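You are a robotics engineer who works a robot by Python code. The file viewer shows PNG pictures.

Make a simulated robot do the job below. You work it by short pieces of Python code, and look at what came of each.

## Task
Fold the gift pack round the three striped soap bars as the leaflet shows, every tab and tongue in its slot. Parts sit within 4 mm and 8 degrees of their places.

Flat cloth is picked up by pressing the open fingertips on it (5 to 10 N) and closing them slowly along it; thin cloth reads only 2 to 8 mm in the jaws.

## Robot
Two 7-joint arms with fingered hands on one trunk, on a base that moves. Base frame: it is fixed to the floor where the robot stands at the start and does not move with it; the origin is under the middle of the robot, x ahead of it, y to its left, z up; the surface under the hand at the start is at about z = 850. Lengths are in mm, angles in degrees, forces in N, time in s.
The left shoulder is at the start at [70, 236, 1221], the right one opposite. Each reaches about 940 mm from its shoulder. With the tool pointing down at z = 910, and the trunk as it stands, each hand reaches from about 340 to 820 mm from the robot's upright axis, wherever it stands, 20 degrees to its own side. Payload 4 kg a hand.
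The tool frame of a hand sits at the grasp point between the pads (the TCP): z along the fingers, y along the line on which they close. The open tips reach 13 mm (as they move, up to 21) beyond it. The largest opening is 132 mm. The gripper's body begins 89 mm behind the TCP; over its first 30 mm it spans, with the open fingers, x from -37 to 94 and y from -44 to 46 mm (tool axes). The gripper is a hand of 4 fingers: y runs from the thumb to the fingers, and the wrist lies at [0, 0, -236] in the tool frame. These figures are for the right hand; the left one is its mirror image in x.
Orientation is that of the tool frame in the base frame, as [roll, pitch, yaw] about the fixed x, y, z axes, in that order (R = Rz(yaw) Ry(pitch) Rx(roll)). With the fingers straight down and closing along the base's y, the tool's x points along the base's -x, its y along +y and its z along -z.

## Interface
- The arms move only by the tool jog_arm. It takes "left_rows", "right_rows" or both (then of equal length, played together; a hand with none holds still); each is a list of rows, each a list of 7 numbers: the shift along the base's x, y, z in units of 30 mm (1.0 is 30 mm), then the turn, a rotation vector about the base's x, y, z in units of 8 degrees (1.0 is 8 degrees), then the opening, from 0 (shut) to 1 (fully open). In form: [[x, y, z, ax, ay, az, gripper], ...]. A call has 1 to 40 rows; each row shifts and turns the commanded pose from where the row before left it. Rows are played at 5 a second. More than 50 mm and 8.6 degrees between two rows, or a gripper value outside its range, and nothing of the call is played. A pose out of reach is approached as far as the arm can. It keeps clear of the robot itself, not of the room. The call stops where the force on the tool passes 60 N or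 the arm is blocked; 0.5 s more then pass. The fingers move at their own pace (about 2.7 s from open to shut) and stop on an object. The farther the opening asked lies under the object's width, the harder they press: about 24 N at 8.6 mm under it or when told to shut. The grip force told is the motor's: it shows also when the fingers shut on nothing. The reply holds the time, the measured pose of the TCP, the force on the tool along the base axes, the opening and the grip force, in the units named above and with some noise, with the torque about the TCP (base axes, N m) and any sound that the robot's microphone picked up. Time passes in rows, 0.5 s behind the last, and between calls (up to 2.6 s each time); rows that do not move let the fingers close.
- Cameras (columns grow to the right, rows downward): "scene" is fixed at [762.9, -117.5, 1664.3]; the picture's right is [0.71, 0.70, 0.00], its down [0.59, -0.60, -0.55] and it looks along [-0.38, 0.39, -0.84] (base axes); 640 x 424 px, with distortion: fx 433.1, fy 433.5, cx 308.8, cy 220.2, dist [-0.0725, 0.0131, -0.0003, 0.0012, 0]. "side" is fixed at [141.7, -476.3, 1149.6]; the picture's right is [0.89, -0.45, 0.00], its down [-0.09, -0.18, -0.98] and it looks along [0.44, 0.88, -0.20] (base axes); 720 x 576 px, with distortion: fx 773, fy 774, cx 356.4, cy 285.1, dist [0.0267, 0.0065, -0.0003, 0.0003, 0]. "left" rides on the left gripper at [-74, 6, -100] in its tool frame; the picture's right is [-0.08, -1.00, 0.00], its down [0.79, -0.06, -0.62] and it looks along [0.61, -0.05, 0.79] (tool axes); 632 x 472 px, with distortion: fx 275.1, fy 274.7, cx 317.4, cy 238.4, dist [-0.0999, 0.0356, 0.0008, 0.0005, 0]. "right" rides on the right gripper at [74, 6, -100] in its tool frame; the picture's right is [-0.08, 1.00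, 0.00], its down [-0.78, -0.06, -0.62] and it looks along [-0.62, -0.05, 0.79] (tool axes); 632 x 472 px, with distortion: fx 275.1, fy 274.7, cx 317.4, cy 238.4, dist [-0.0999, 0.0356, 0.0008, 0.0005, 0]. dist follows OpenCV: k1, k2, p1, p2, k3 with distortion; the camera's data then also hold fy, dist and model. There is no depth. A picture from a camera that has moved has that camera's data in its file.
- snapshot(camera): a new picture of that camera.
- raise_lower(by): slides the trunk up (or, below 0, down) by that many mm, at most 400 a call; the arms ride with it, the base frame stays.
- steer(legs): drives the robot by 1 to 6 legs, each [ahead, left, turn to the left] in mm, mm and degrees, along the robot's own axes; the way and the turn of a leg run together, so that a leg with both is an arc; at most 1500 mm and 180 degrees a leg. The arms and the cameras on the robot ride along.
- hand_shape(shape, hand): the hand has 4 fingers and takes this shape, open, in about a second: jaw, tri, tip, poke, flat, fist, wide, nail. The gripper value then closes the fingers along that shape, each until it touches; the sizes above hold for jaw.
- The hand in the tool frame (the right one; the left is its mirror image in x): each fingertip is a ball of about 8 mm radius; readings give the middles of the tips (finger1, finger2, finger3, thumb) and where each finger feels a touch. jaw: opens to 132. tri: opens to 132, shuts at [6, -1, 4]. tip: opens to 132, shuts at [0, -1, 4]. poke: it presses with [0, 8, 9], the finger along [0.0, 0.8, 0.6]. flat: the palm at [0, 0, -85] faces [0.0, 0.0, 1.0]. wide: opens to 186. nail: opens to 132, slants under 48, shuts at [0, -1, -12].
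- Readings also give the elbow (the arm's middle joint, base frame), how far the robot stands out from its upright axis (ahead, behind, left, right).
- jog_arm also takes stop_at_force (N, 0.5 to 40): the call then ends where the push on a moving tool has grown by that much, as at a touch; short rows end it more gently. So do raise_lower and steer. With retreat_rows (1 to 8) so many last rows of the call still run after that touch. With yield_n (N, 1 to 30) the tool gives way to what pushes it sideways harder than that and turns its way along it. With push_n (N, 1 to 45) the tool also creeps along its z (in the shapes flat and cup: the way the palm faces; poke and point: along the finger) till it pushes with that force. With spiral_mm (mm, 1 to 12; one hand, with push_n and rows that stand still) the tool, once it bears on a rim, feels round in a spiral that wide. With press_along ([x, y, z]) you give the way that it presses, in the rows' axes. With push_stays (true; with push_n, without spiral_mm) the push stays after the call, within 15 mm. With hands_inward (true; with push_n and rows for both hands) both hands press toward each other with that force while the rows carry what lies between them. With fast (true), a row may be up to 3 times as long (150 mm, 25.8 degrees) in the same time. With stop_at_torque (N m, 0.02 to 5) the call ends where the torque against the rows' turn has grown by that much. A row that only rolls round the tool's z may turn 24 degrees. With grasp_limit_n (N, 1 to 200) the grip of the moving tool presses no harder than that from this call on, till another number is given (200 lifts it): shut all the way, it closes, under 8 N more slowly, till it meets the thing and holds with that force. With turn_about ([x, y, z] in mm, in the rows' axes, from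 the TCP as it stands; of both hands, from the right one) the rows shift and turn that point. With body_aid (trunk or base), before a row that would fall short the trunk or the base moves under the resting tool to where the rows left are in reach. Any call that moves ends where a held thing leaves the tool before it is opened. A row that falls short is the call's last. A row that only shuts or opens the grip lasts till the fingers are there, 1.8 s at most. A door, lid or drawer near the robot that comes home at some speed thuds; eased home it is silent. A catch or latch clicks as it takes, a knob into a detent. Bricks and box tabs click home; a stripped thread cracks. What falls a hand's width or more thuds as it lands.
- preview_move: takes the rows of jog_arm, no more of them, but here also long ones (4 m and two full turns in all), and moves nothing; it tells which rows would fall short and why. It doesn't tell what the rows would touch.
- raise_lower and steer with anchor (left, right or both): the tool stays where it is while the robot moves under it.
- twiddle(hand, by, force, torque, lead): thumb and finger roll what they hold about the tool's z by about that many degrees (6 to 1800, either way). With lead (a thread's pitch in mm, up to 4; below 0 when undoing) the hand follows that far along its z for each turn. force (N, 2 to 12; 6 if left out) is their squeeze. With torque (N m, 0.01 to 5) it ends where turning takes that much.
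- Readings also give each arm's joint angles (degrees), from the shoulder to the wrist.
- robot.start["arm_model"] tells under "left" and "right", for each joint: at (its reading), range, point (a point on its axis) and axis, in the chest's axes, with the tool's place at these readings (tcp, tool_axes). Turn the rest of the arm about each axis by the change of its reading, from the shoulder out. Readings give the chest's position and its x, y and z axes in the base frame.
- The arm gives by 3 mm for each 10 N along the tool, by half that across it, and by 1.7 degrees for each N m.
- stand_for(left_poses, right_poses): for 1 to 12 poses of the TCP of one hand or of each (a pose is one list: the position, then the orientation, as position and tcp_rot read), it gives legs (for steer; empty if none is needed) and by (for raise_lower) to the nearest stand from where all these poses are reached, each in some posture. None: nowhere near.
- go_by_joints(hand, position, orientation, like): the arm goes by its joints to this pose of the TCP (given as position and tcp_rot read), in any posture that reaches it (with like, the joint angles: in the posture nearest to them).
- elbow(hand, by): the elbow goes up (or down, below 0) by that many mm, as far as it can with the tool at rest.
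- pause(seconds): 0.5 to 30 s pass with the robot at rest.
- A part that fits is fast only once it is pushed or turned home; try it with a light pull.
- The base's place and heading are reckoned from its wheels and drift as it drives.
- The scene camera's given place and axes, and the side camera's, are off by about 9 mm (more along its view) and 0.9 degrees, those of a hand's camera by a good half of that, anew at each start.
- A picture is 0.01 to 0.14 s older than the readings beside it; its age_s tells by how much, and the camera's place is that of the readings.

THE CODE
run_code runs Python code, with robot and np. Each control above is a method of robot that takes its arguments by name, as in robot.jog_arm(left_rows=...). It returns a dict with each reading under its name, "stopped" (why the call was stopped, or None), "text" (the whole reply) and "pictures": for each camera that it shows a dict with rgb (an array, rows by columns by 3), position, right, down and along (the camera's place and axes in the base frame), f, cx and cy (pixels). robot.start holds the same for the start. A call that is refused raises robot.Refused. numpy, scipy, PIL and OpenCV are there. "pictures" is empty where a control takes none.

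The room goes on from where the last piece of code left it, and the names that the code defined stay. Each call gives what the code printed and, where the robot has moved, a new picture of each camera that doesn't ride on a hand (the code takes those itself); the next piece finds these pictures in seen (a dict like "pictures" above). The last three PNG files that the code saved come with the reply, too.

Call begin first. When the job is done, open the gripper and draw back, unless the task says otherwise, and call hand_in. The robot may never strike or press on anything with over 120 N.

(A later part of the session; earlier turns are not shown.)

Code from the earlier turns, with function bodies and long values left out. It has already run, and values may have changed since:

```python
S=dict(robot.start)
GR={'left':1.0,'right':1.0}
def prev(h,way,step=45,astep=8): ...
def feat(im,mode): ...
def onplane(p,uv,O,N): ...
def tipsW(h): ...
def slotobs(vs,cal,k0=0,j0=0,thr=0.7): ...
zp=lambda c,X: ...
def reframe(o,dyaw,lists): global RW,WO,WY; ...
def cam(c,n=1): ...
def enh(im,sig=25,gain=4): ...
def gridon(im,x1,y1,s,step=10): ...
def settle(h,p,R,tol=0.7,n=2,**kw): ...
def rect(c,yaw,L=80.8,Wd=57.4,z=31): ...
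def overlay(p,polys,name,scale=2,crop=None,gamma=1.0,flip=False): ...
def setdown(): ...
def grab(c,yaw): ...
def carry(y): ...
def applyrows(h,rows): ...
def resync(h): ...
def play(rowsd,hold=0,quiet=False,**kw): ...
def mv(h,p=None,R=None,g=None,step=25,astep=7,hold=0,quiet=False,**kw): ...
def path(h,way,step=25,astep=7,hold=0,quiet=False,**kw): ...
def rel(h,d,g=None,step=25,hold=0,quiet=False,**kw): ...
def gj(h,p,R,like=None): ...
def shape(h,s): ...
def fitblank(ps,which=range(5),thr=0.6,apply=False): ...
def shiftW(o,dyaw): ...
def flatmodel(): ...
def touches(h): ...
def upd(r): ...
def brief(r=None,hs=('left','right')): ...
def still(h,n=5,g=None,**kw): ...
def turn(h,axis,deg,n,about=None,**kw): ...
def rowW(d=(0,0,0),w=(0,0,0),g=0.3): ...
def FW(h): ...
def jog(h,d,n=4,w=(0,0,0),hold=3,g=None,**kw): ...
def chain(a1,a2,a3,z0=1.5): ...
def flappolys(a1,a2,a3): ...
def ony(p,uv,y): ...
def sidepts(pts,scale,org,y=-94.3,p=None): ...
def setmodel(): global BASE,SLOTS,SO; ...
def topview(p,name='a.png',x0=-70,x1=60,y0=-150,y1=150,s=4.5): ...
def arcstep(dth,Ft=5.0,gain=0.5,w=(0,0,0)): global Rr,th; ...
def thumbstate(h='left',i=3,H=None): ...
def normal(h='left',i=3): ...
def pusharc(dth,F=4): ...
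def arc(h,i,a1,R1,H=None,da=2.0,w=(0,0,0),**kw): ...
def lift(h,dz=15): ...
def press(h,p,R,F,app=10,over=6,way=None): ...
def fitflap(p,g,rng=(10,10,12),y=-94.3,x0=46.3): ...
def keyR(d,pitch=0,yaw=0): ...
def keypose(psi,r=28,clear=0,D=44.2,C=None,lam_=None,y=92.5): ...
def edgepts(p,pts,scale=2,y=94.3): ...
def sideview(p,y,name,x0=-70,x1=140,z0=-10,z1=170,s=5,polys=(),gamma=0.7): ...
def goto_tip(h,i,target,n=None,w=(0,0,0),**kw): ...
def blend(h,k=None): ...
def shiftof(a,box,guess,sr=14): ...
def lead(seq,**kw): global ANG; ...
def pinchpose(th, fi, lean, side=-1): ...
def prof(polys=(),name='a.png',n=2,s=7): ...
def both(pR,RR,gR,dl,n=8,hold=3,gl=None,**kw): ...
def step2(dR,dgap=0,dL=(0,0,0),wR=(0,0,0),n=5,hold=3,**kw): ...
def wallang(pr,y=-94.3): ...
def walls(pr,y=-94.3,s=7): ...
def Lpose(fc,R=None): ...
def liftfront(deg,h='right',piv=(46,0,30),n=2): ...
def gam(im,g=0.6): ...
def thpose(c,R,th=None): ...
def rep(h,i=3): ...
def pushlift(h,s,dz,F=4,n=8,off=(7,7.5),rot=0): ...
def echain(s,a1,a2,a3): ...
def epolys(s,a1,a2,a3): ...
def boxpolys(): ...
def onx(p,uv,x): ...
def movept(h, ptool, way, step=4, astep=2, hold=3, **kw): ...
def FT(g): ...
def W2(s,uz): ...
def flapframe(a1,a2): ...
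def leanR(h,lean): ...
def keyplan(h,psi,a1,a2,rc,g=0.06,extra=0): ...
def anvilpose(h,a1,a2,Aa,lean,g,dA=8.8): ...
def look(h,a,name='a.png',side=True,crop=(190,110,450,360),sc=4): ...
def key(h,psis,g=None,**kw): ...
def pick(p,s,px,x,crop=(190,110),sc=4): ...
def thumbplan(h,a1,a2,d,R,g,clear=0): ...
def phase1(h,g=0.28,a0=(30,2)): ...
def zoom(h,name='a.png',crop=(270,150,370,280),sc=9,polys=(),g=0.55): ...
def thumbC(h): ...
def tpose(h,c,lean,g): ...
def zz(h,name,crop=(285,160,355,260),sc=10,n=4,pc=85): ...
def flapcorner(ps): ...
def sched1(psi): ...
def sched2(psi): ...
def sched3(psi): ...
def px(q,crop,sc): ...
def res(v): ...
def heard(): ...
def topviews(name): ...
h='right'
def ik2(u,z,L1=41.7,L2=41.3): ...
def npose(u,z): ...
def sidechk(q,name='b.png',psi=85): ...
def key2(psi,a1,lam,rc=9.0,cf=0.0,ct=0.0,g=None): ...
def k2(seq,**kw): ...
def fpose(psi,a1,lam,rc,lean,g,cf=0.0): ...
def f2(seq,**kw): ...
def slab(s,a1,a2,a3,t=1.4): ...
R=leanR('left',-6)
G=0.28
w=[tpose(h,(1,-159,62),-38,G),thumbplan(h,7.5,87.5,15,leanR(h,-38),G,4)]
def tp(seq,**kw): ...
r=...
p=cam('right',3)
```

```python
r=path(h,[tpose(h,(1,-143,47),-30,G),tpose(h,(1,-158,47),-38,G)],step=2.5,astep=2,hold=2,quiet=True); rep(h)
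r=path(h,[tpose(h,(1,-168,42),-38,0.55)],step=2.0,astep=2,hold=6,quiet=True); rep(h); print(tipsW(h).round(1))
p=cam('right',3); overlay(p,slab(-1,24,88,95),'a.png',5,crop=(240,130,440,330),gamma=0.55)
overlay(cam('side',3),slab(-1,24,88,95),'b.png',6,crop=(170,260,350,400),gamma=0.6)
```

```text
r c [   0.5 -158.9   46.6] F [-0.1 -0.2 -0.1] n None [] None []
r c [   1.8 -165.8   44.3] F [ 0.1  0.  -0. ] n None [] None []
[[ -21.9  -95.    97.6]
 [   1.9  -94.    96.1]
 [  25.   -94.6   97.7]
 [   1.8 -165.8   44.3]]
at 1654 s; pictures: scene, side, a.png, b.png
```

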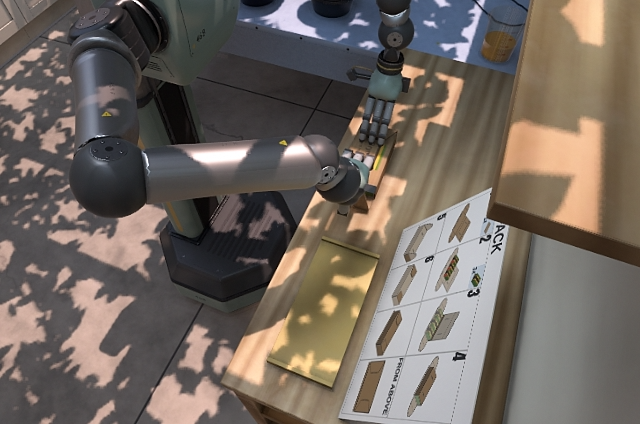

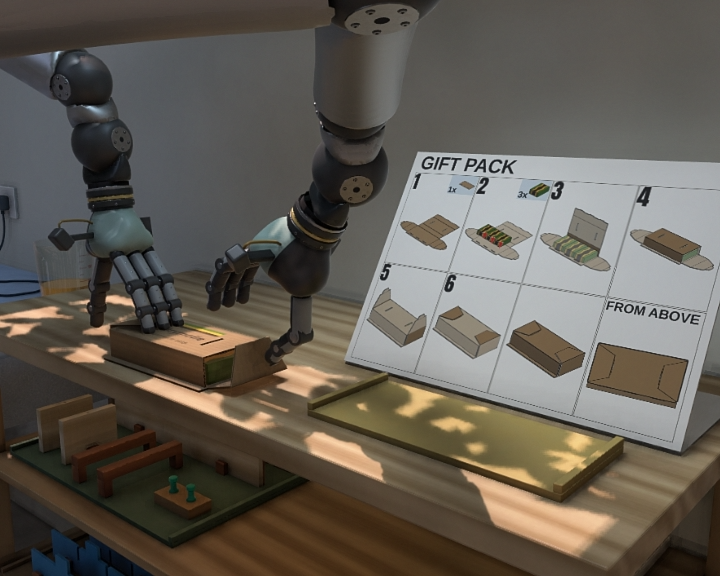

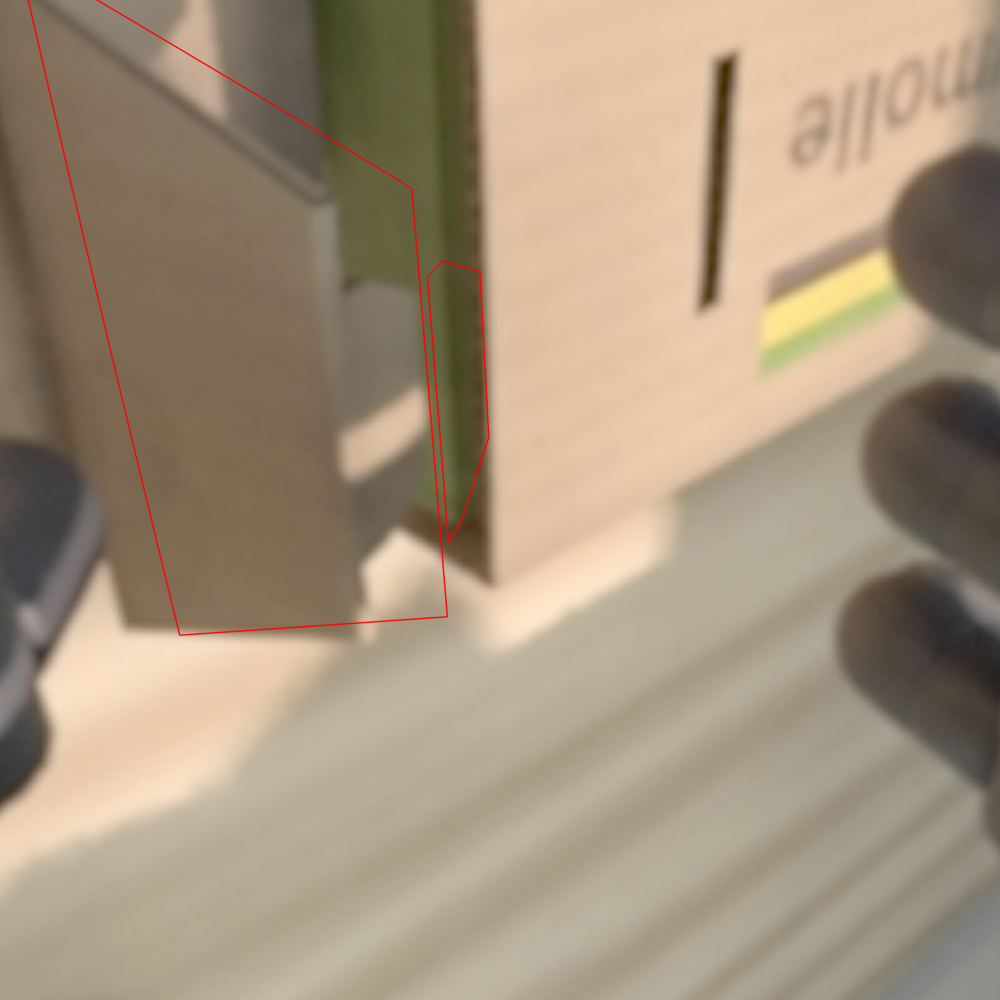

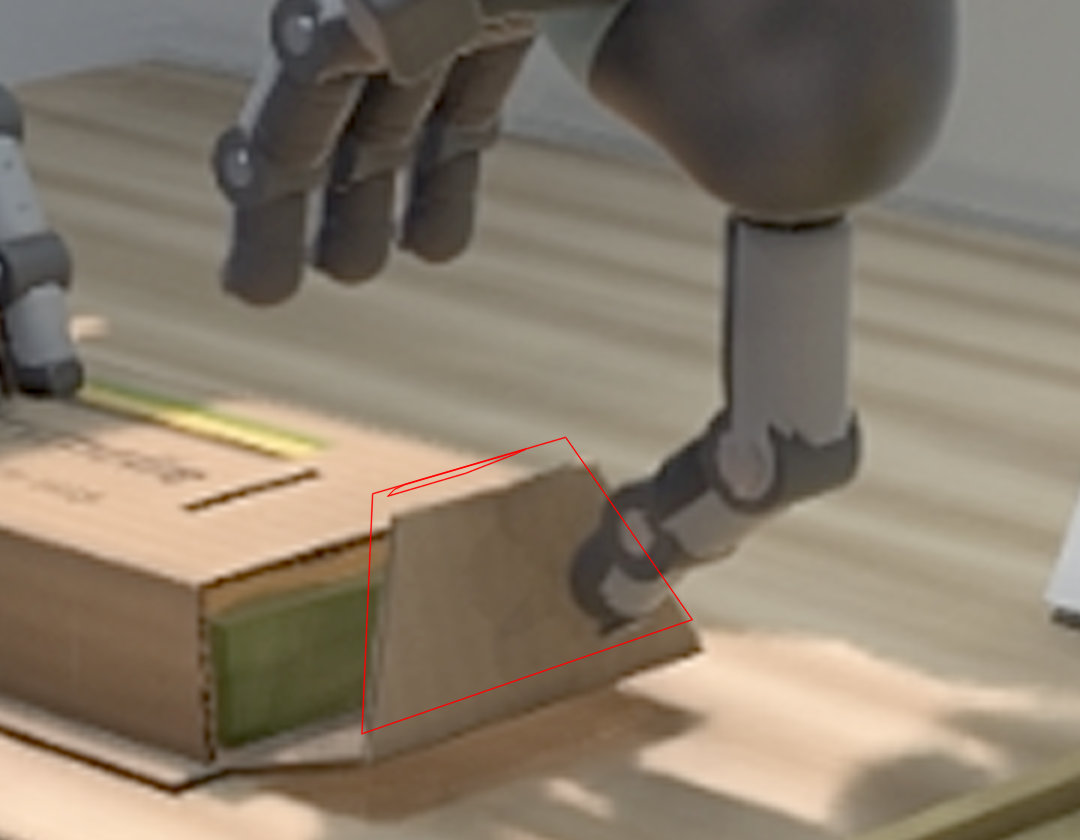

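```python
G=0.55
r=path(h,[tpose(h,(1,-161,26),-40,G)],step=4,astep=2,hold=2,stop_at_force=1.5,quiet=True); rep(h)
r=path(h,[tpose(h,(1,-160,12.5),-40,G)],step=1.5,astep=2,hold=3,stop_at_force=1.5,quiet=True); rep(h); print(tipsW(h).round(1))
p=cam('right',3); overlay(p,slab(-1,15.5,88,95),'a.png',5,crop=(220,130,440,330),gamma=0.55)
overlay(cam('side',3),slab(-1,15.5,88,95),'b.png',6,crop=(170,270,350,410),gamma=0.6)
```

```text
r c [   0.3 -158.8   26.5] F [0.4 0.  0. ] n None [] None []
r c [   0.6 -158.6   14. ] F [-0.1  0.1 -0.3] n None [] None []
[[ -22.6  -89.6   69.9]
 [   1.2  -88.6   68.2]
 [  24.3  -89.4   69.7]
 [   0.6 -158.6   14. ]]
at 1658 s; pictures: scene, side, a.png, b.png
```

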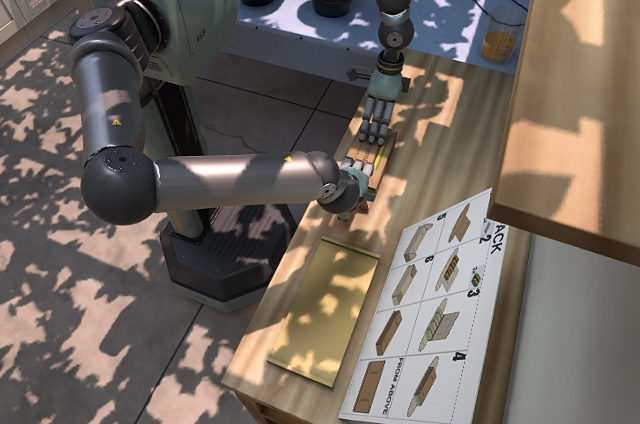

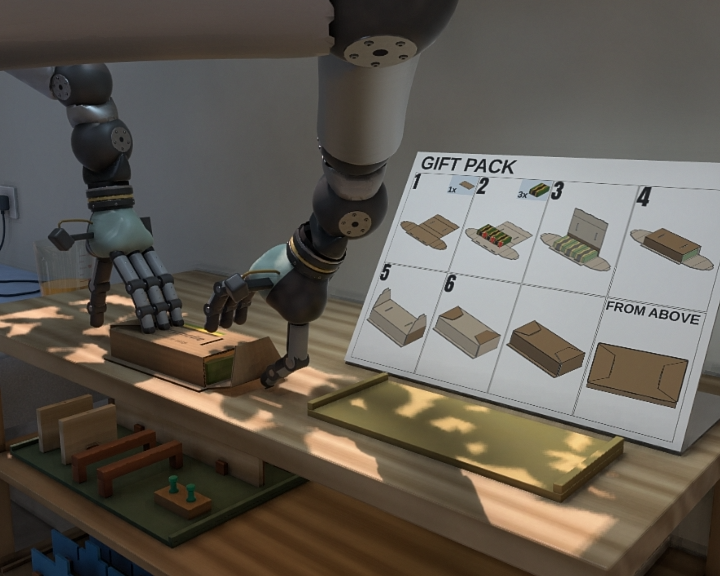

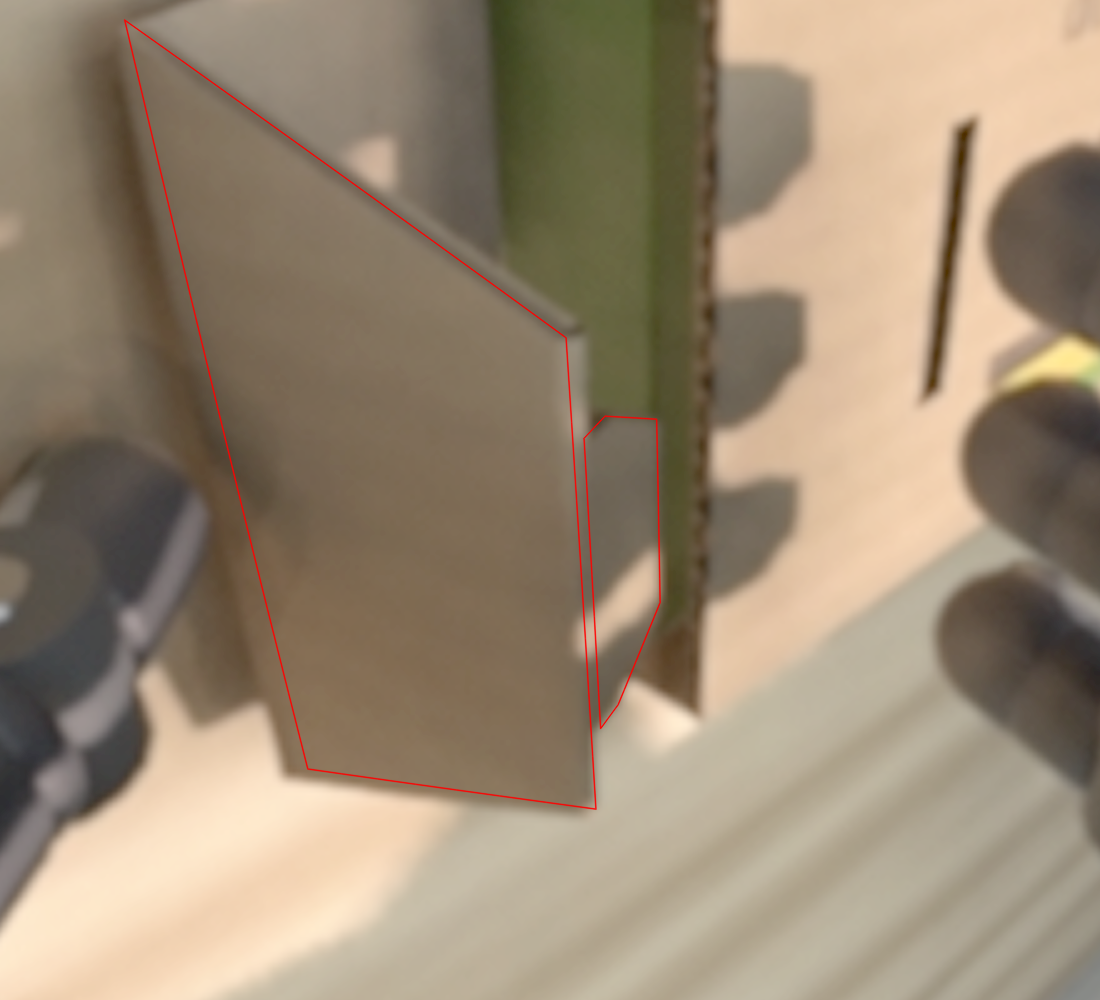

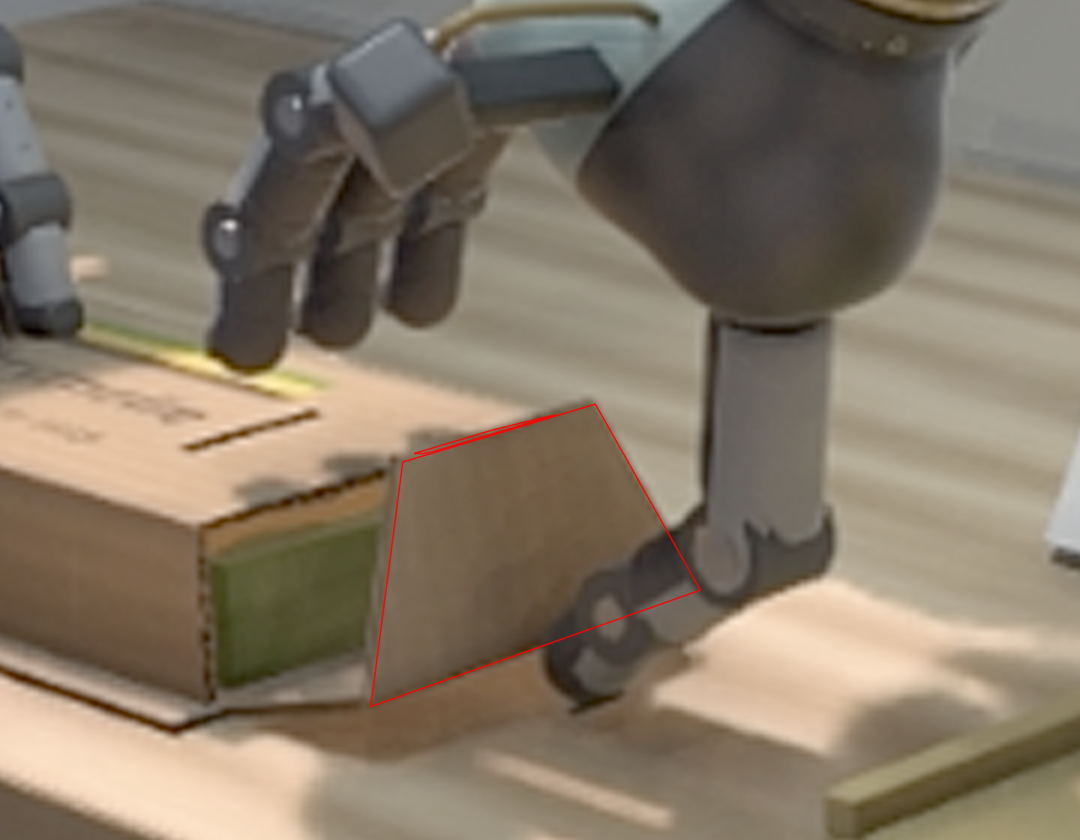

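```python
r=rel(h,(0,0,-2),step=0.7,hold=2,stop_at_force=1.2,quiet=True); rep(h)
r=rel(h,(0,10,0),step=1.0,stop_at_force=1.8,quiet=True); rep(h)
resync(h)
r=jog(h,(0,2.5,7),n=7,hold=2,push_n=3,press_along=[0,1,0],quiet=True); rep(h)
resync(h); print(thumbC(h))
p=cam('right',3); overlay(p,slab(-1,27,88,95),'a.png',5,crop=(220,130,440,330),gamma=0.55)
overlay(cam('side',3),slab(-1,27,88,95),'b.png',6,crop=(170,270,350,410),gamma=0.6)
```

```text
r c [   1.  -160.1   10.8] F [-0.9  0.7 -0.4] n None [] stopped in row 4 (right hand): the force on the tool changed []
r c [  -0.1 -155.5    8.9] F [-0.4 -2.5  0.4] n [1.4 7.  0.2] [3] stopped in row 9 (right hand): the force on the tool changed []
r c [  -0.  -149.2   18.7] F [-0.3 -1.5 -0.3] n [0.  7.6 1.9] [3] None []
[  -0.1 -150.8   18.3]
at 1664 s; pictures: scene, side, a.png, b.png
```

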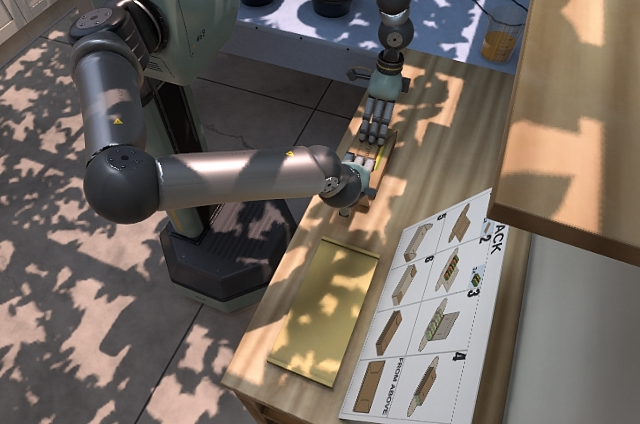

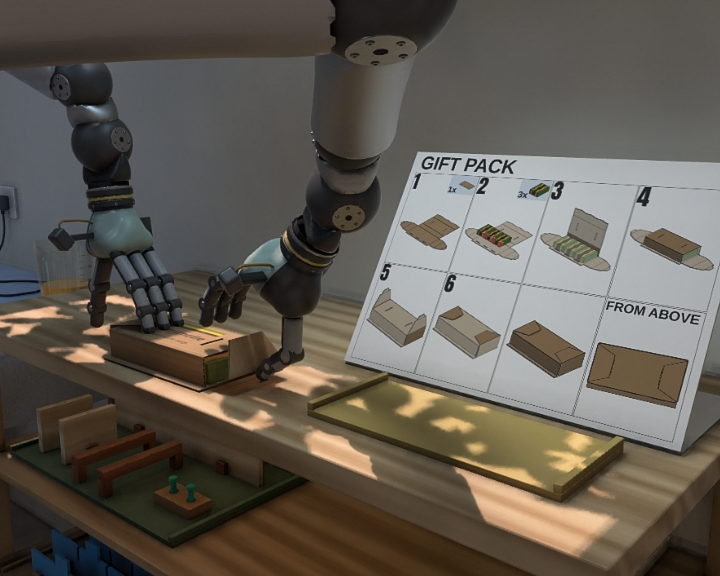

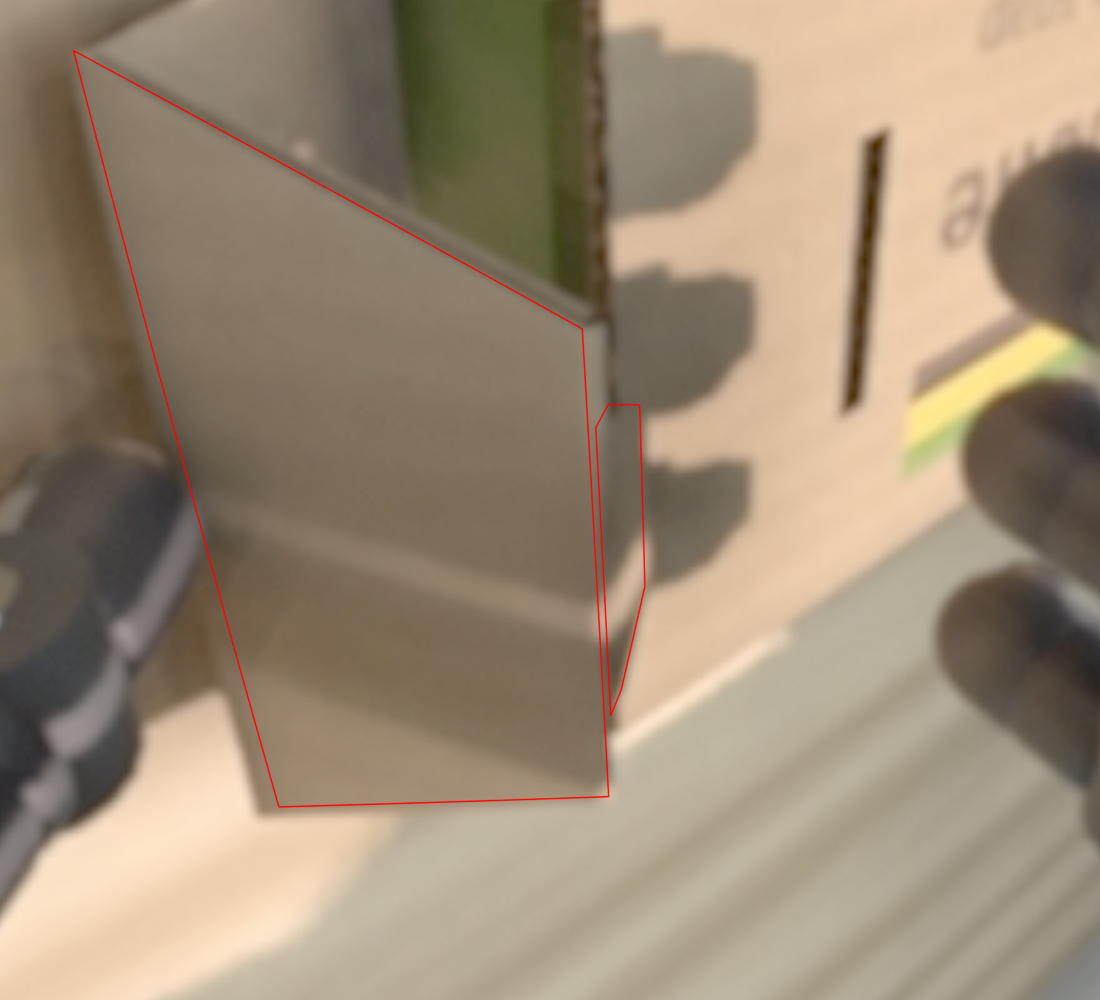

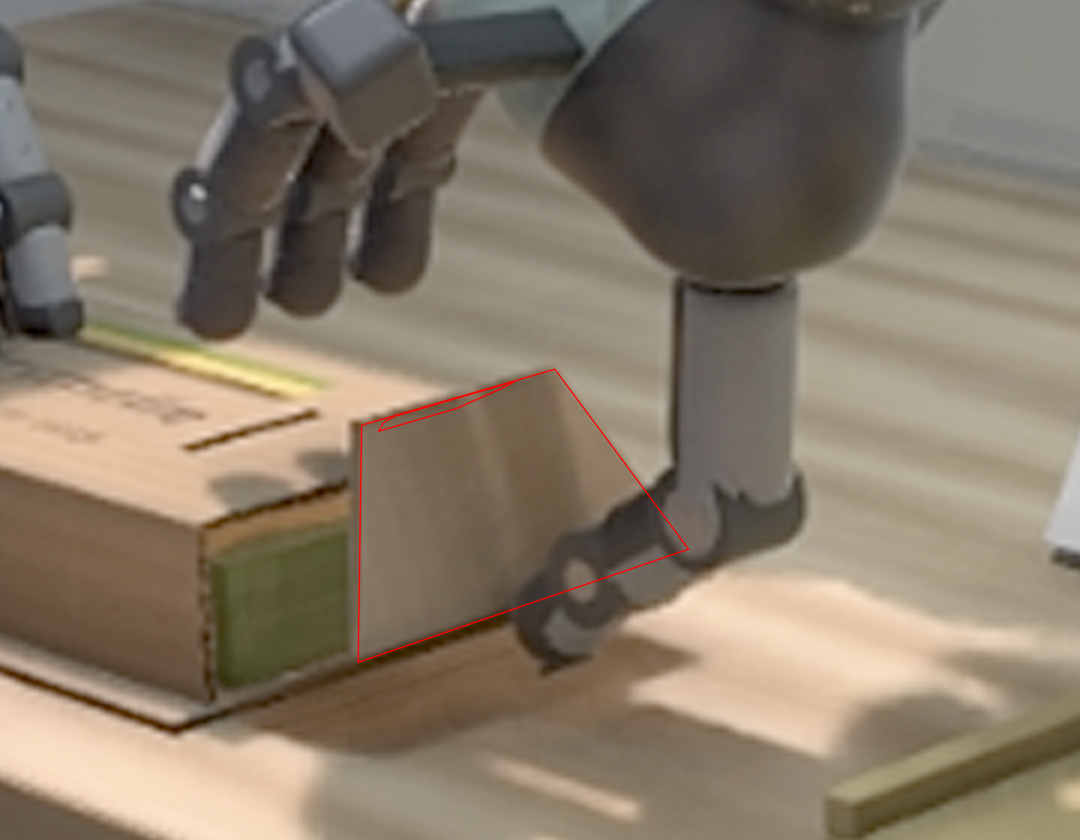

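```python
def wpose(a1,d,lean,g,r=9.9):
    c,s_=np.cos(np.radians(a1)),np.sin(np.radians(a1))
    return tpose(h,W2(-1,np.array([96.3+d*c+r*s_,1.5+d*s_-r*c])),lean,g)
r=path(h,[tpose(h,W2(-1,(138.0,21.3)),-40,0.55),wpose(50,40,-40,0.55)],step=1.8,astep=2,hold=3,stop_at_force=5,quiet=True); rep(h)
if not r['stopped']:
    r=path(h,[wpose(58,39.5,-40,0.46),wpose(66,39,-40,0.36)],step=1.8,astep=2,hold=4,stop_at_force=5,quiet=True); rep(h)
print(tipsW(h).round(1))
p=cam('right',3); overlay(p,slab(-1,66,88,95),'a.png',5,crop=(220,130,440,330),gamma=0.55)
overlay(cam('side',3),slab(-1,66,88,95),'b.png',6,crop=(150,260,330,400),gamma=0.6)
```

```text
r c [   3.3 -137.9   26. ] F [ 0.5 -2.2 -0.9] n [-0.7  8.3  4.9] [3] None []
r c [  -0.6 -128.    32.8] F [ 0.2 -1.5 -1.5] n [1.2 8.1 1.7] [3] None []
[[ -23.8  -82.    68.8]
 [  -0.3  -81.1   69.7]
 [  23.6  -80.7   69.1]
 [  -0.6 -128.    32.8]]
at 1669 s; pictures: scene, side, a.png, b.png
```

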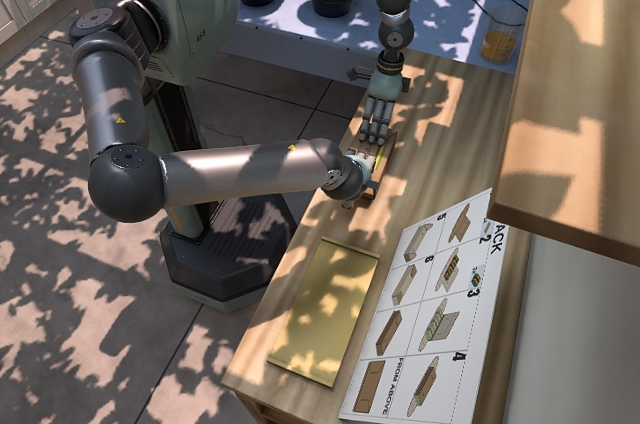

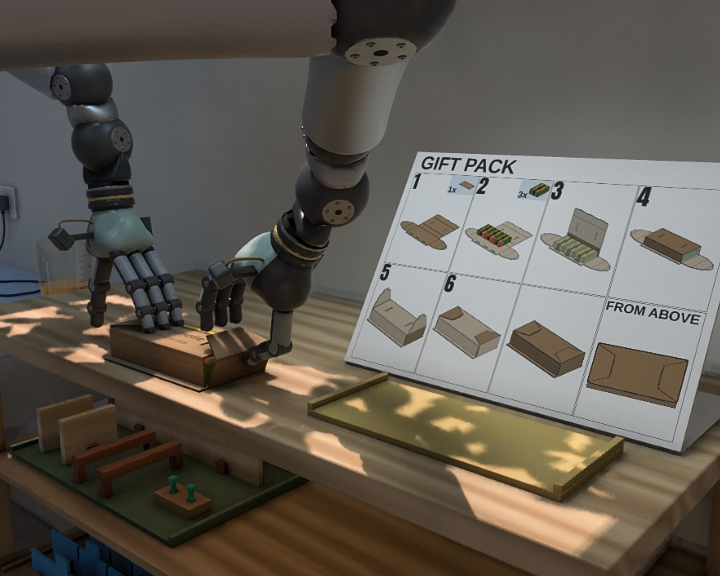

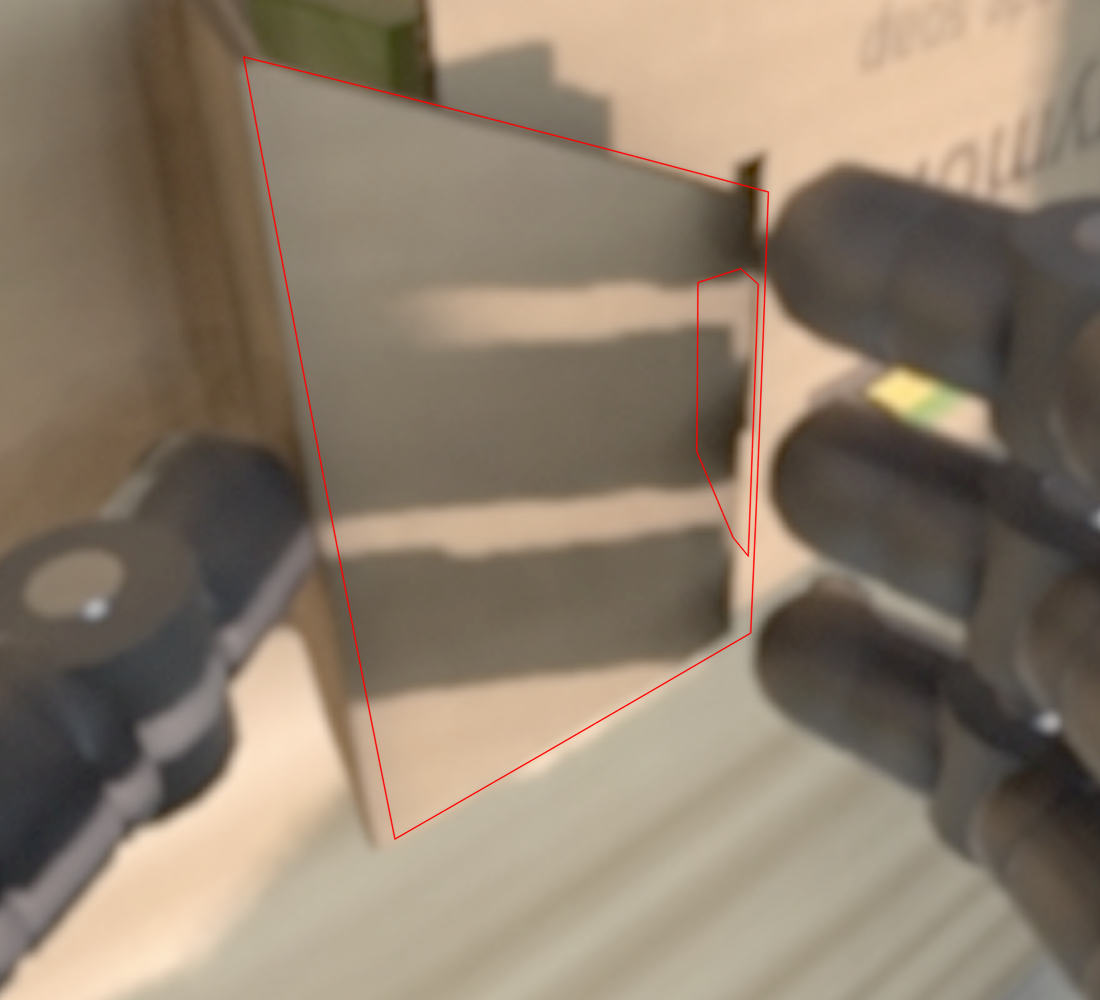

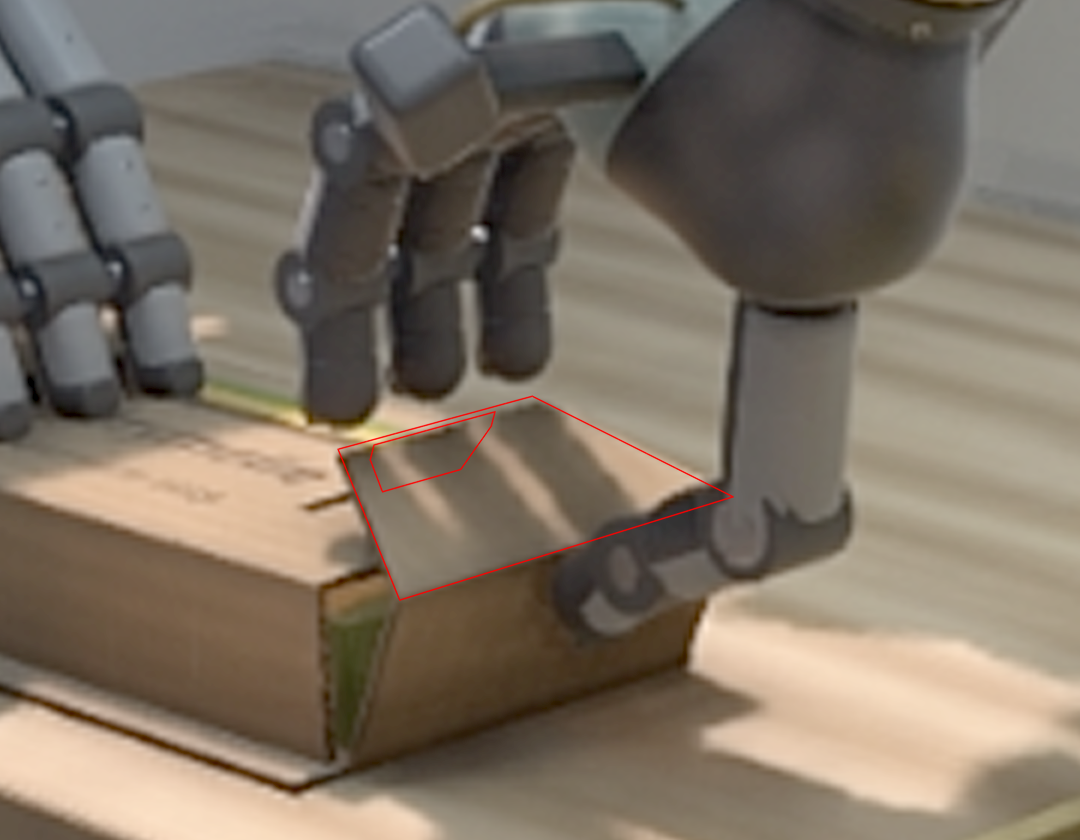

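```python
print(S['right_finger_gap'],GR[h],np.array(S['right_fingertips']).round(1))
r=path(h,[wpose(74,37.5,-38,0.36),wpose(80,36.5,-36,0.36)],step=1.5,astep=2,hold=4,stop_at_force=5,quiet=True); rep(h)
print(S['right_finger_gap'],tipsW(h).round(1))
p=cam('right',3); overlay(p,slab(-1,80,86,95),'a.png',5,crop=(220,130,440,330),gamma=0.55)
overlay(cam('side',4),slab(-1,80,86,95),'b.png',9,crop=(170,300,290,400),gamma=0.6)
```

```text
44.0 0.36 [[ 23.7  24.4   4.4]
 [  0.2  25.7   4.4]
 [-23.7  25.6   5.2]
 [  0.5 -34.    2.3]]
r c [   1.2 -118.3   35.4] F [ 0.3 -3.  -1.2] n [-0.1  7.7 -0.6] [3] None []
47.0 [[ -20.7  -63.6   71.2]
 [   2.   -64.7   71.3]
 [  24.7  -64.5   71.6]
 [   1.2 -118.3   35.4]]
at 1672 s; pictures: scene, side, a.png, b.png
```

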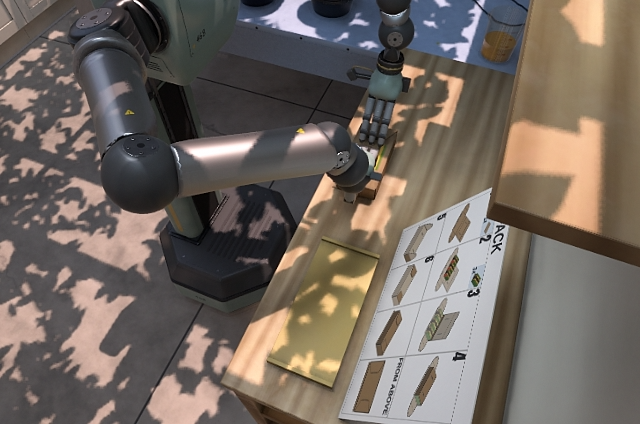

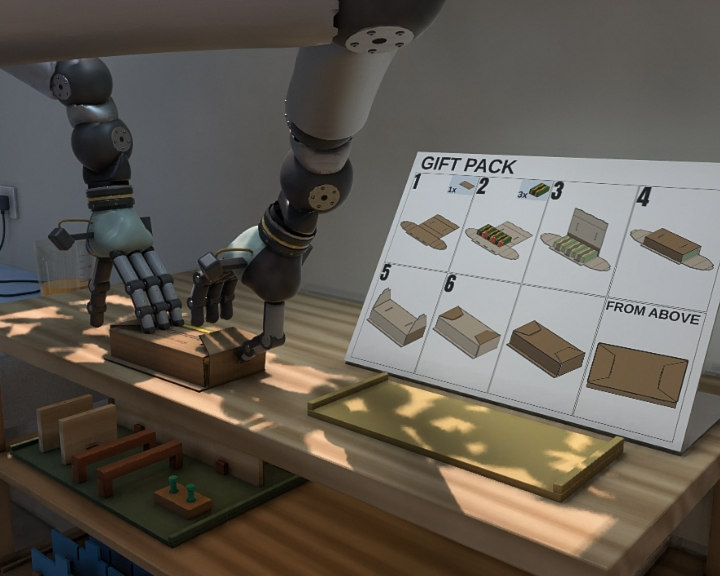

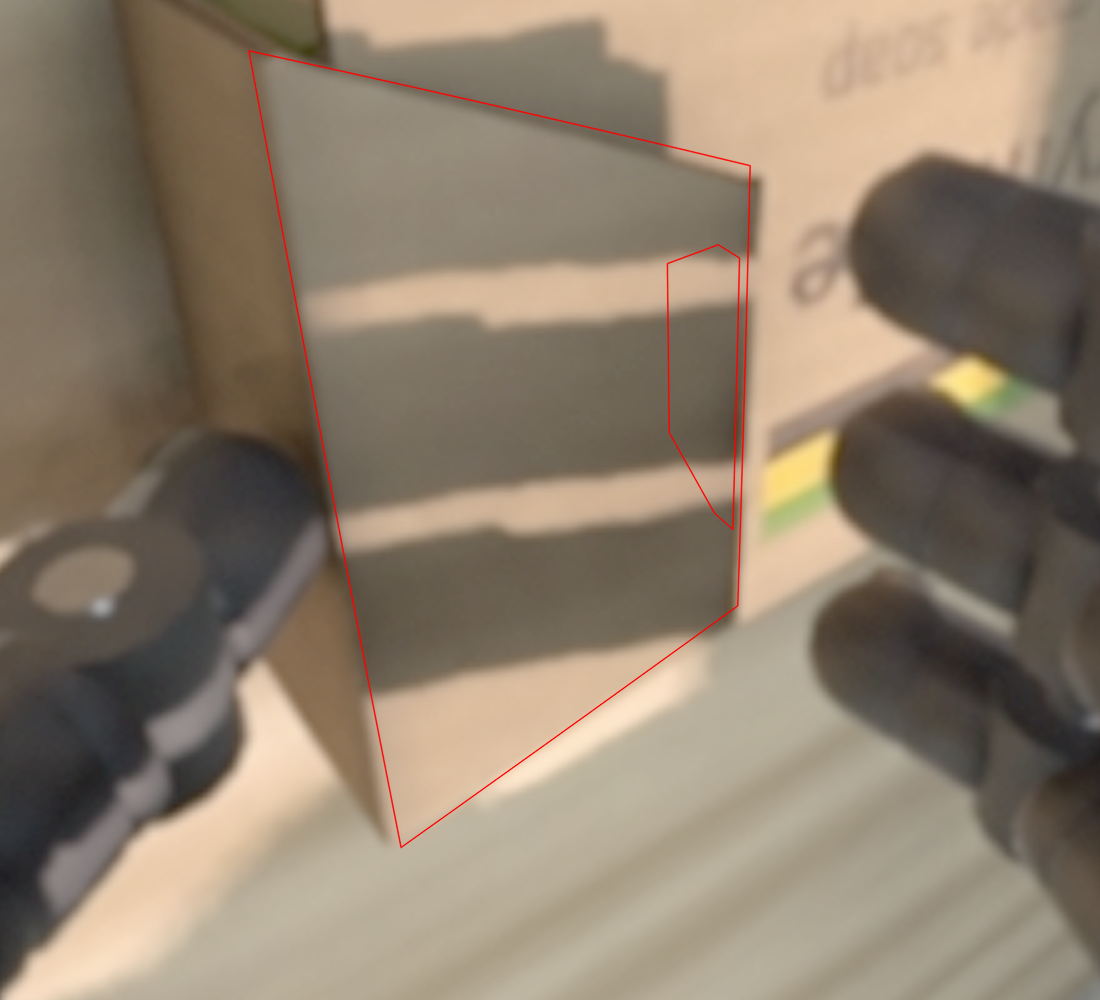

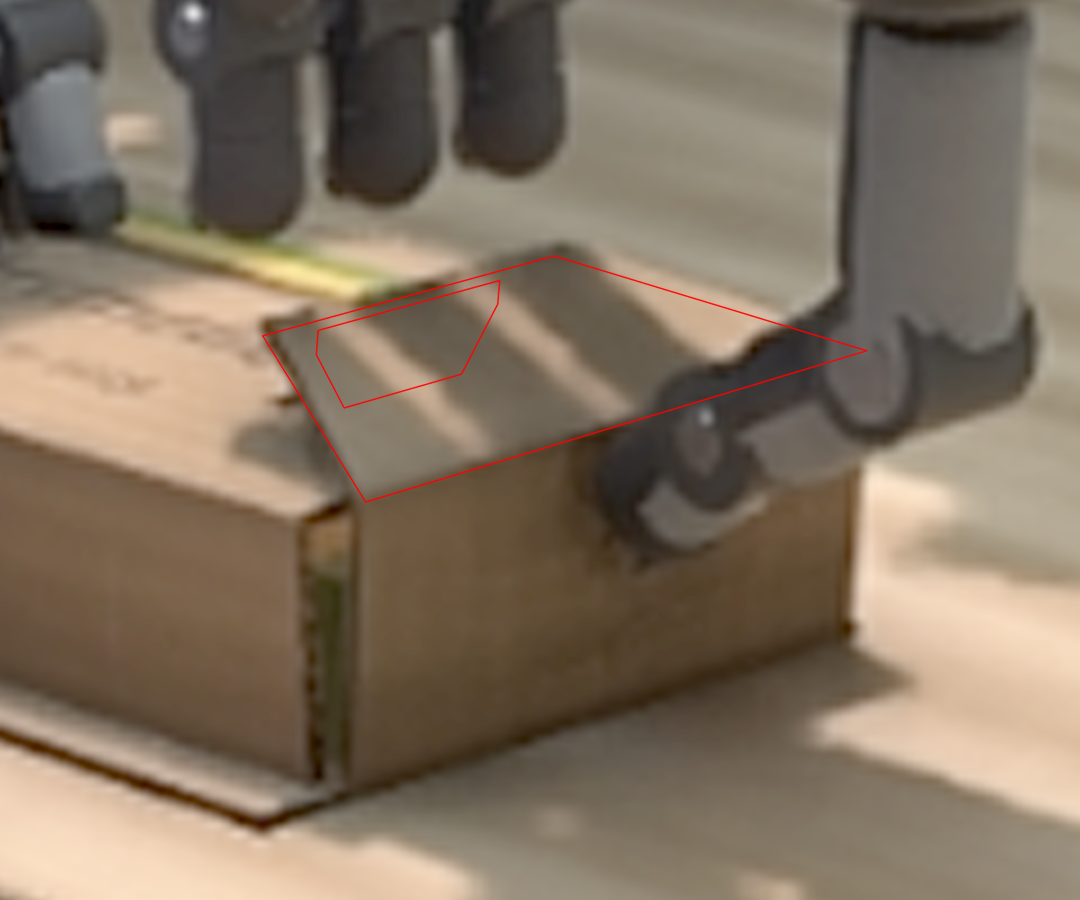

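```python
r=path(h,[wpose(84,36,-33,0.36)],step=1.0,astep=1.5,hold=3,stop_at_force=4,quiet=True); rep(h)
r=path(h,[wpose(88,35.5,-31,0.36)],step=1.0,astep=1.5,hold=4,stop_at_force=4,quiet=True); rep(h)
print(S['right_finger_gap'],tipsW(h).round(1))
p=cam('right',3); overlay(p,slab(-1,88,84,95),'a.png',5,crop=(220,130,440,330),gamma=0.55)
overlay(cam('side',4),slab(-1,88,84,95),'b.png',9,crop=(170,300,290,400),gamma=0.6)
pl=cam('left',3); overlay(pl,slab(-1,88,84,95),'c.png',2,gamma=0.6)
```

```text
r c [   0.1 -115.7   35.6] F [ 0.4 -2.3 -1. ] n [ 0.6  8.7 -0.5] [3] None []
r c [  -0.  -114.5   36.7] F [ 0.6 -3.1  0.1] n [ 0.2  8.  -1. ] [3] None []
46.9 [[ -21.9  -56.8   67.7]
 [   0.8  -58.1   67.9]
 [  23.5  -57.9   68.3]
 [  -0.  -114.5   36.7]]
at 1675 s; pictures: scene, side, a.png, b.png, c.png
```

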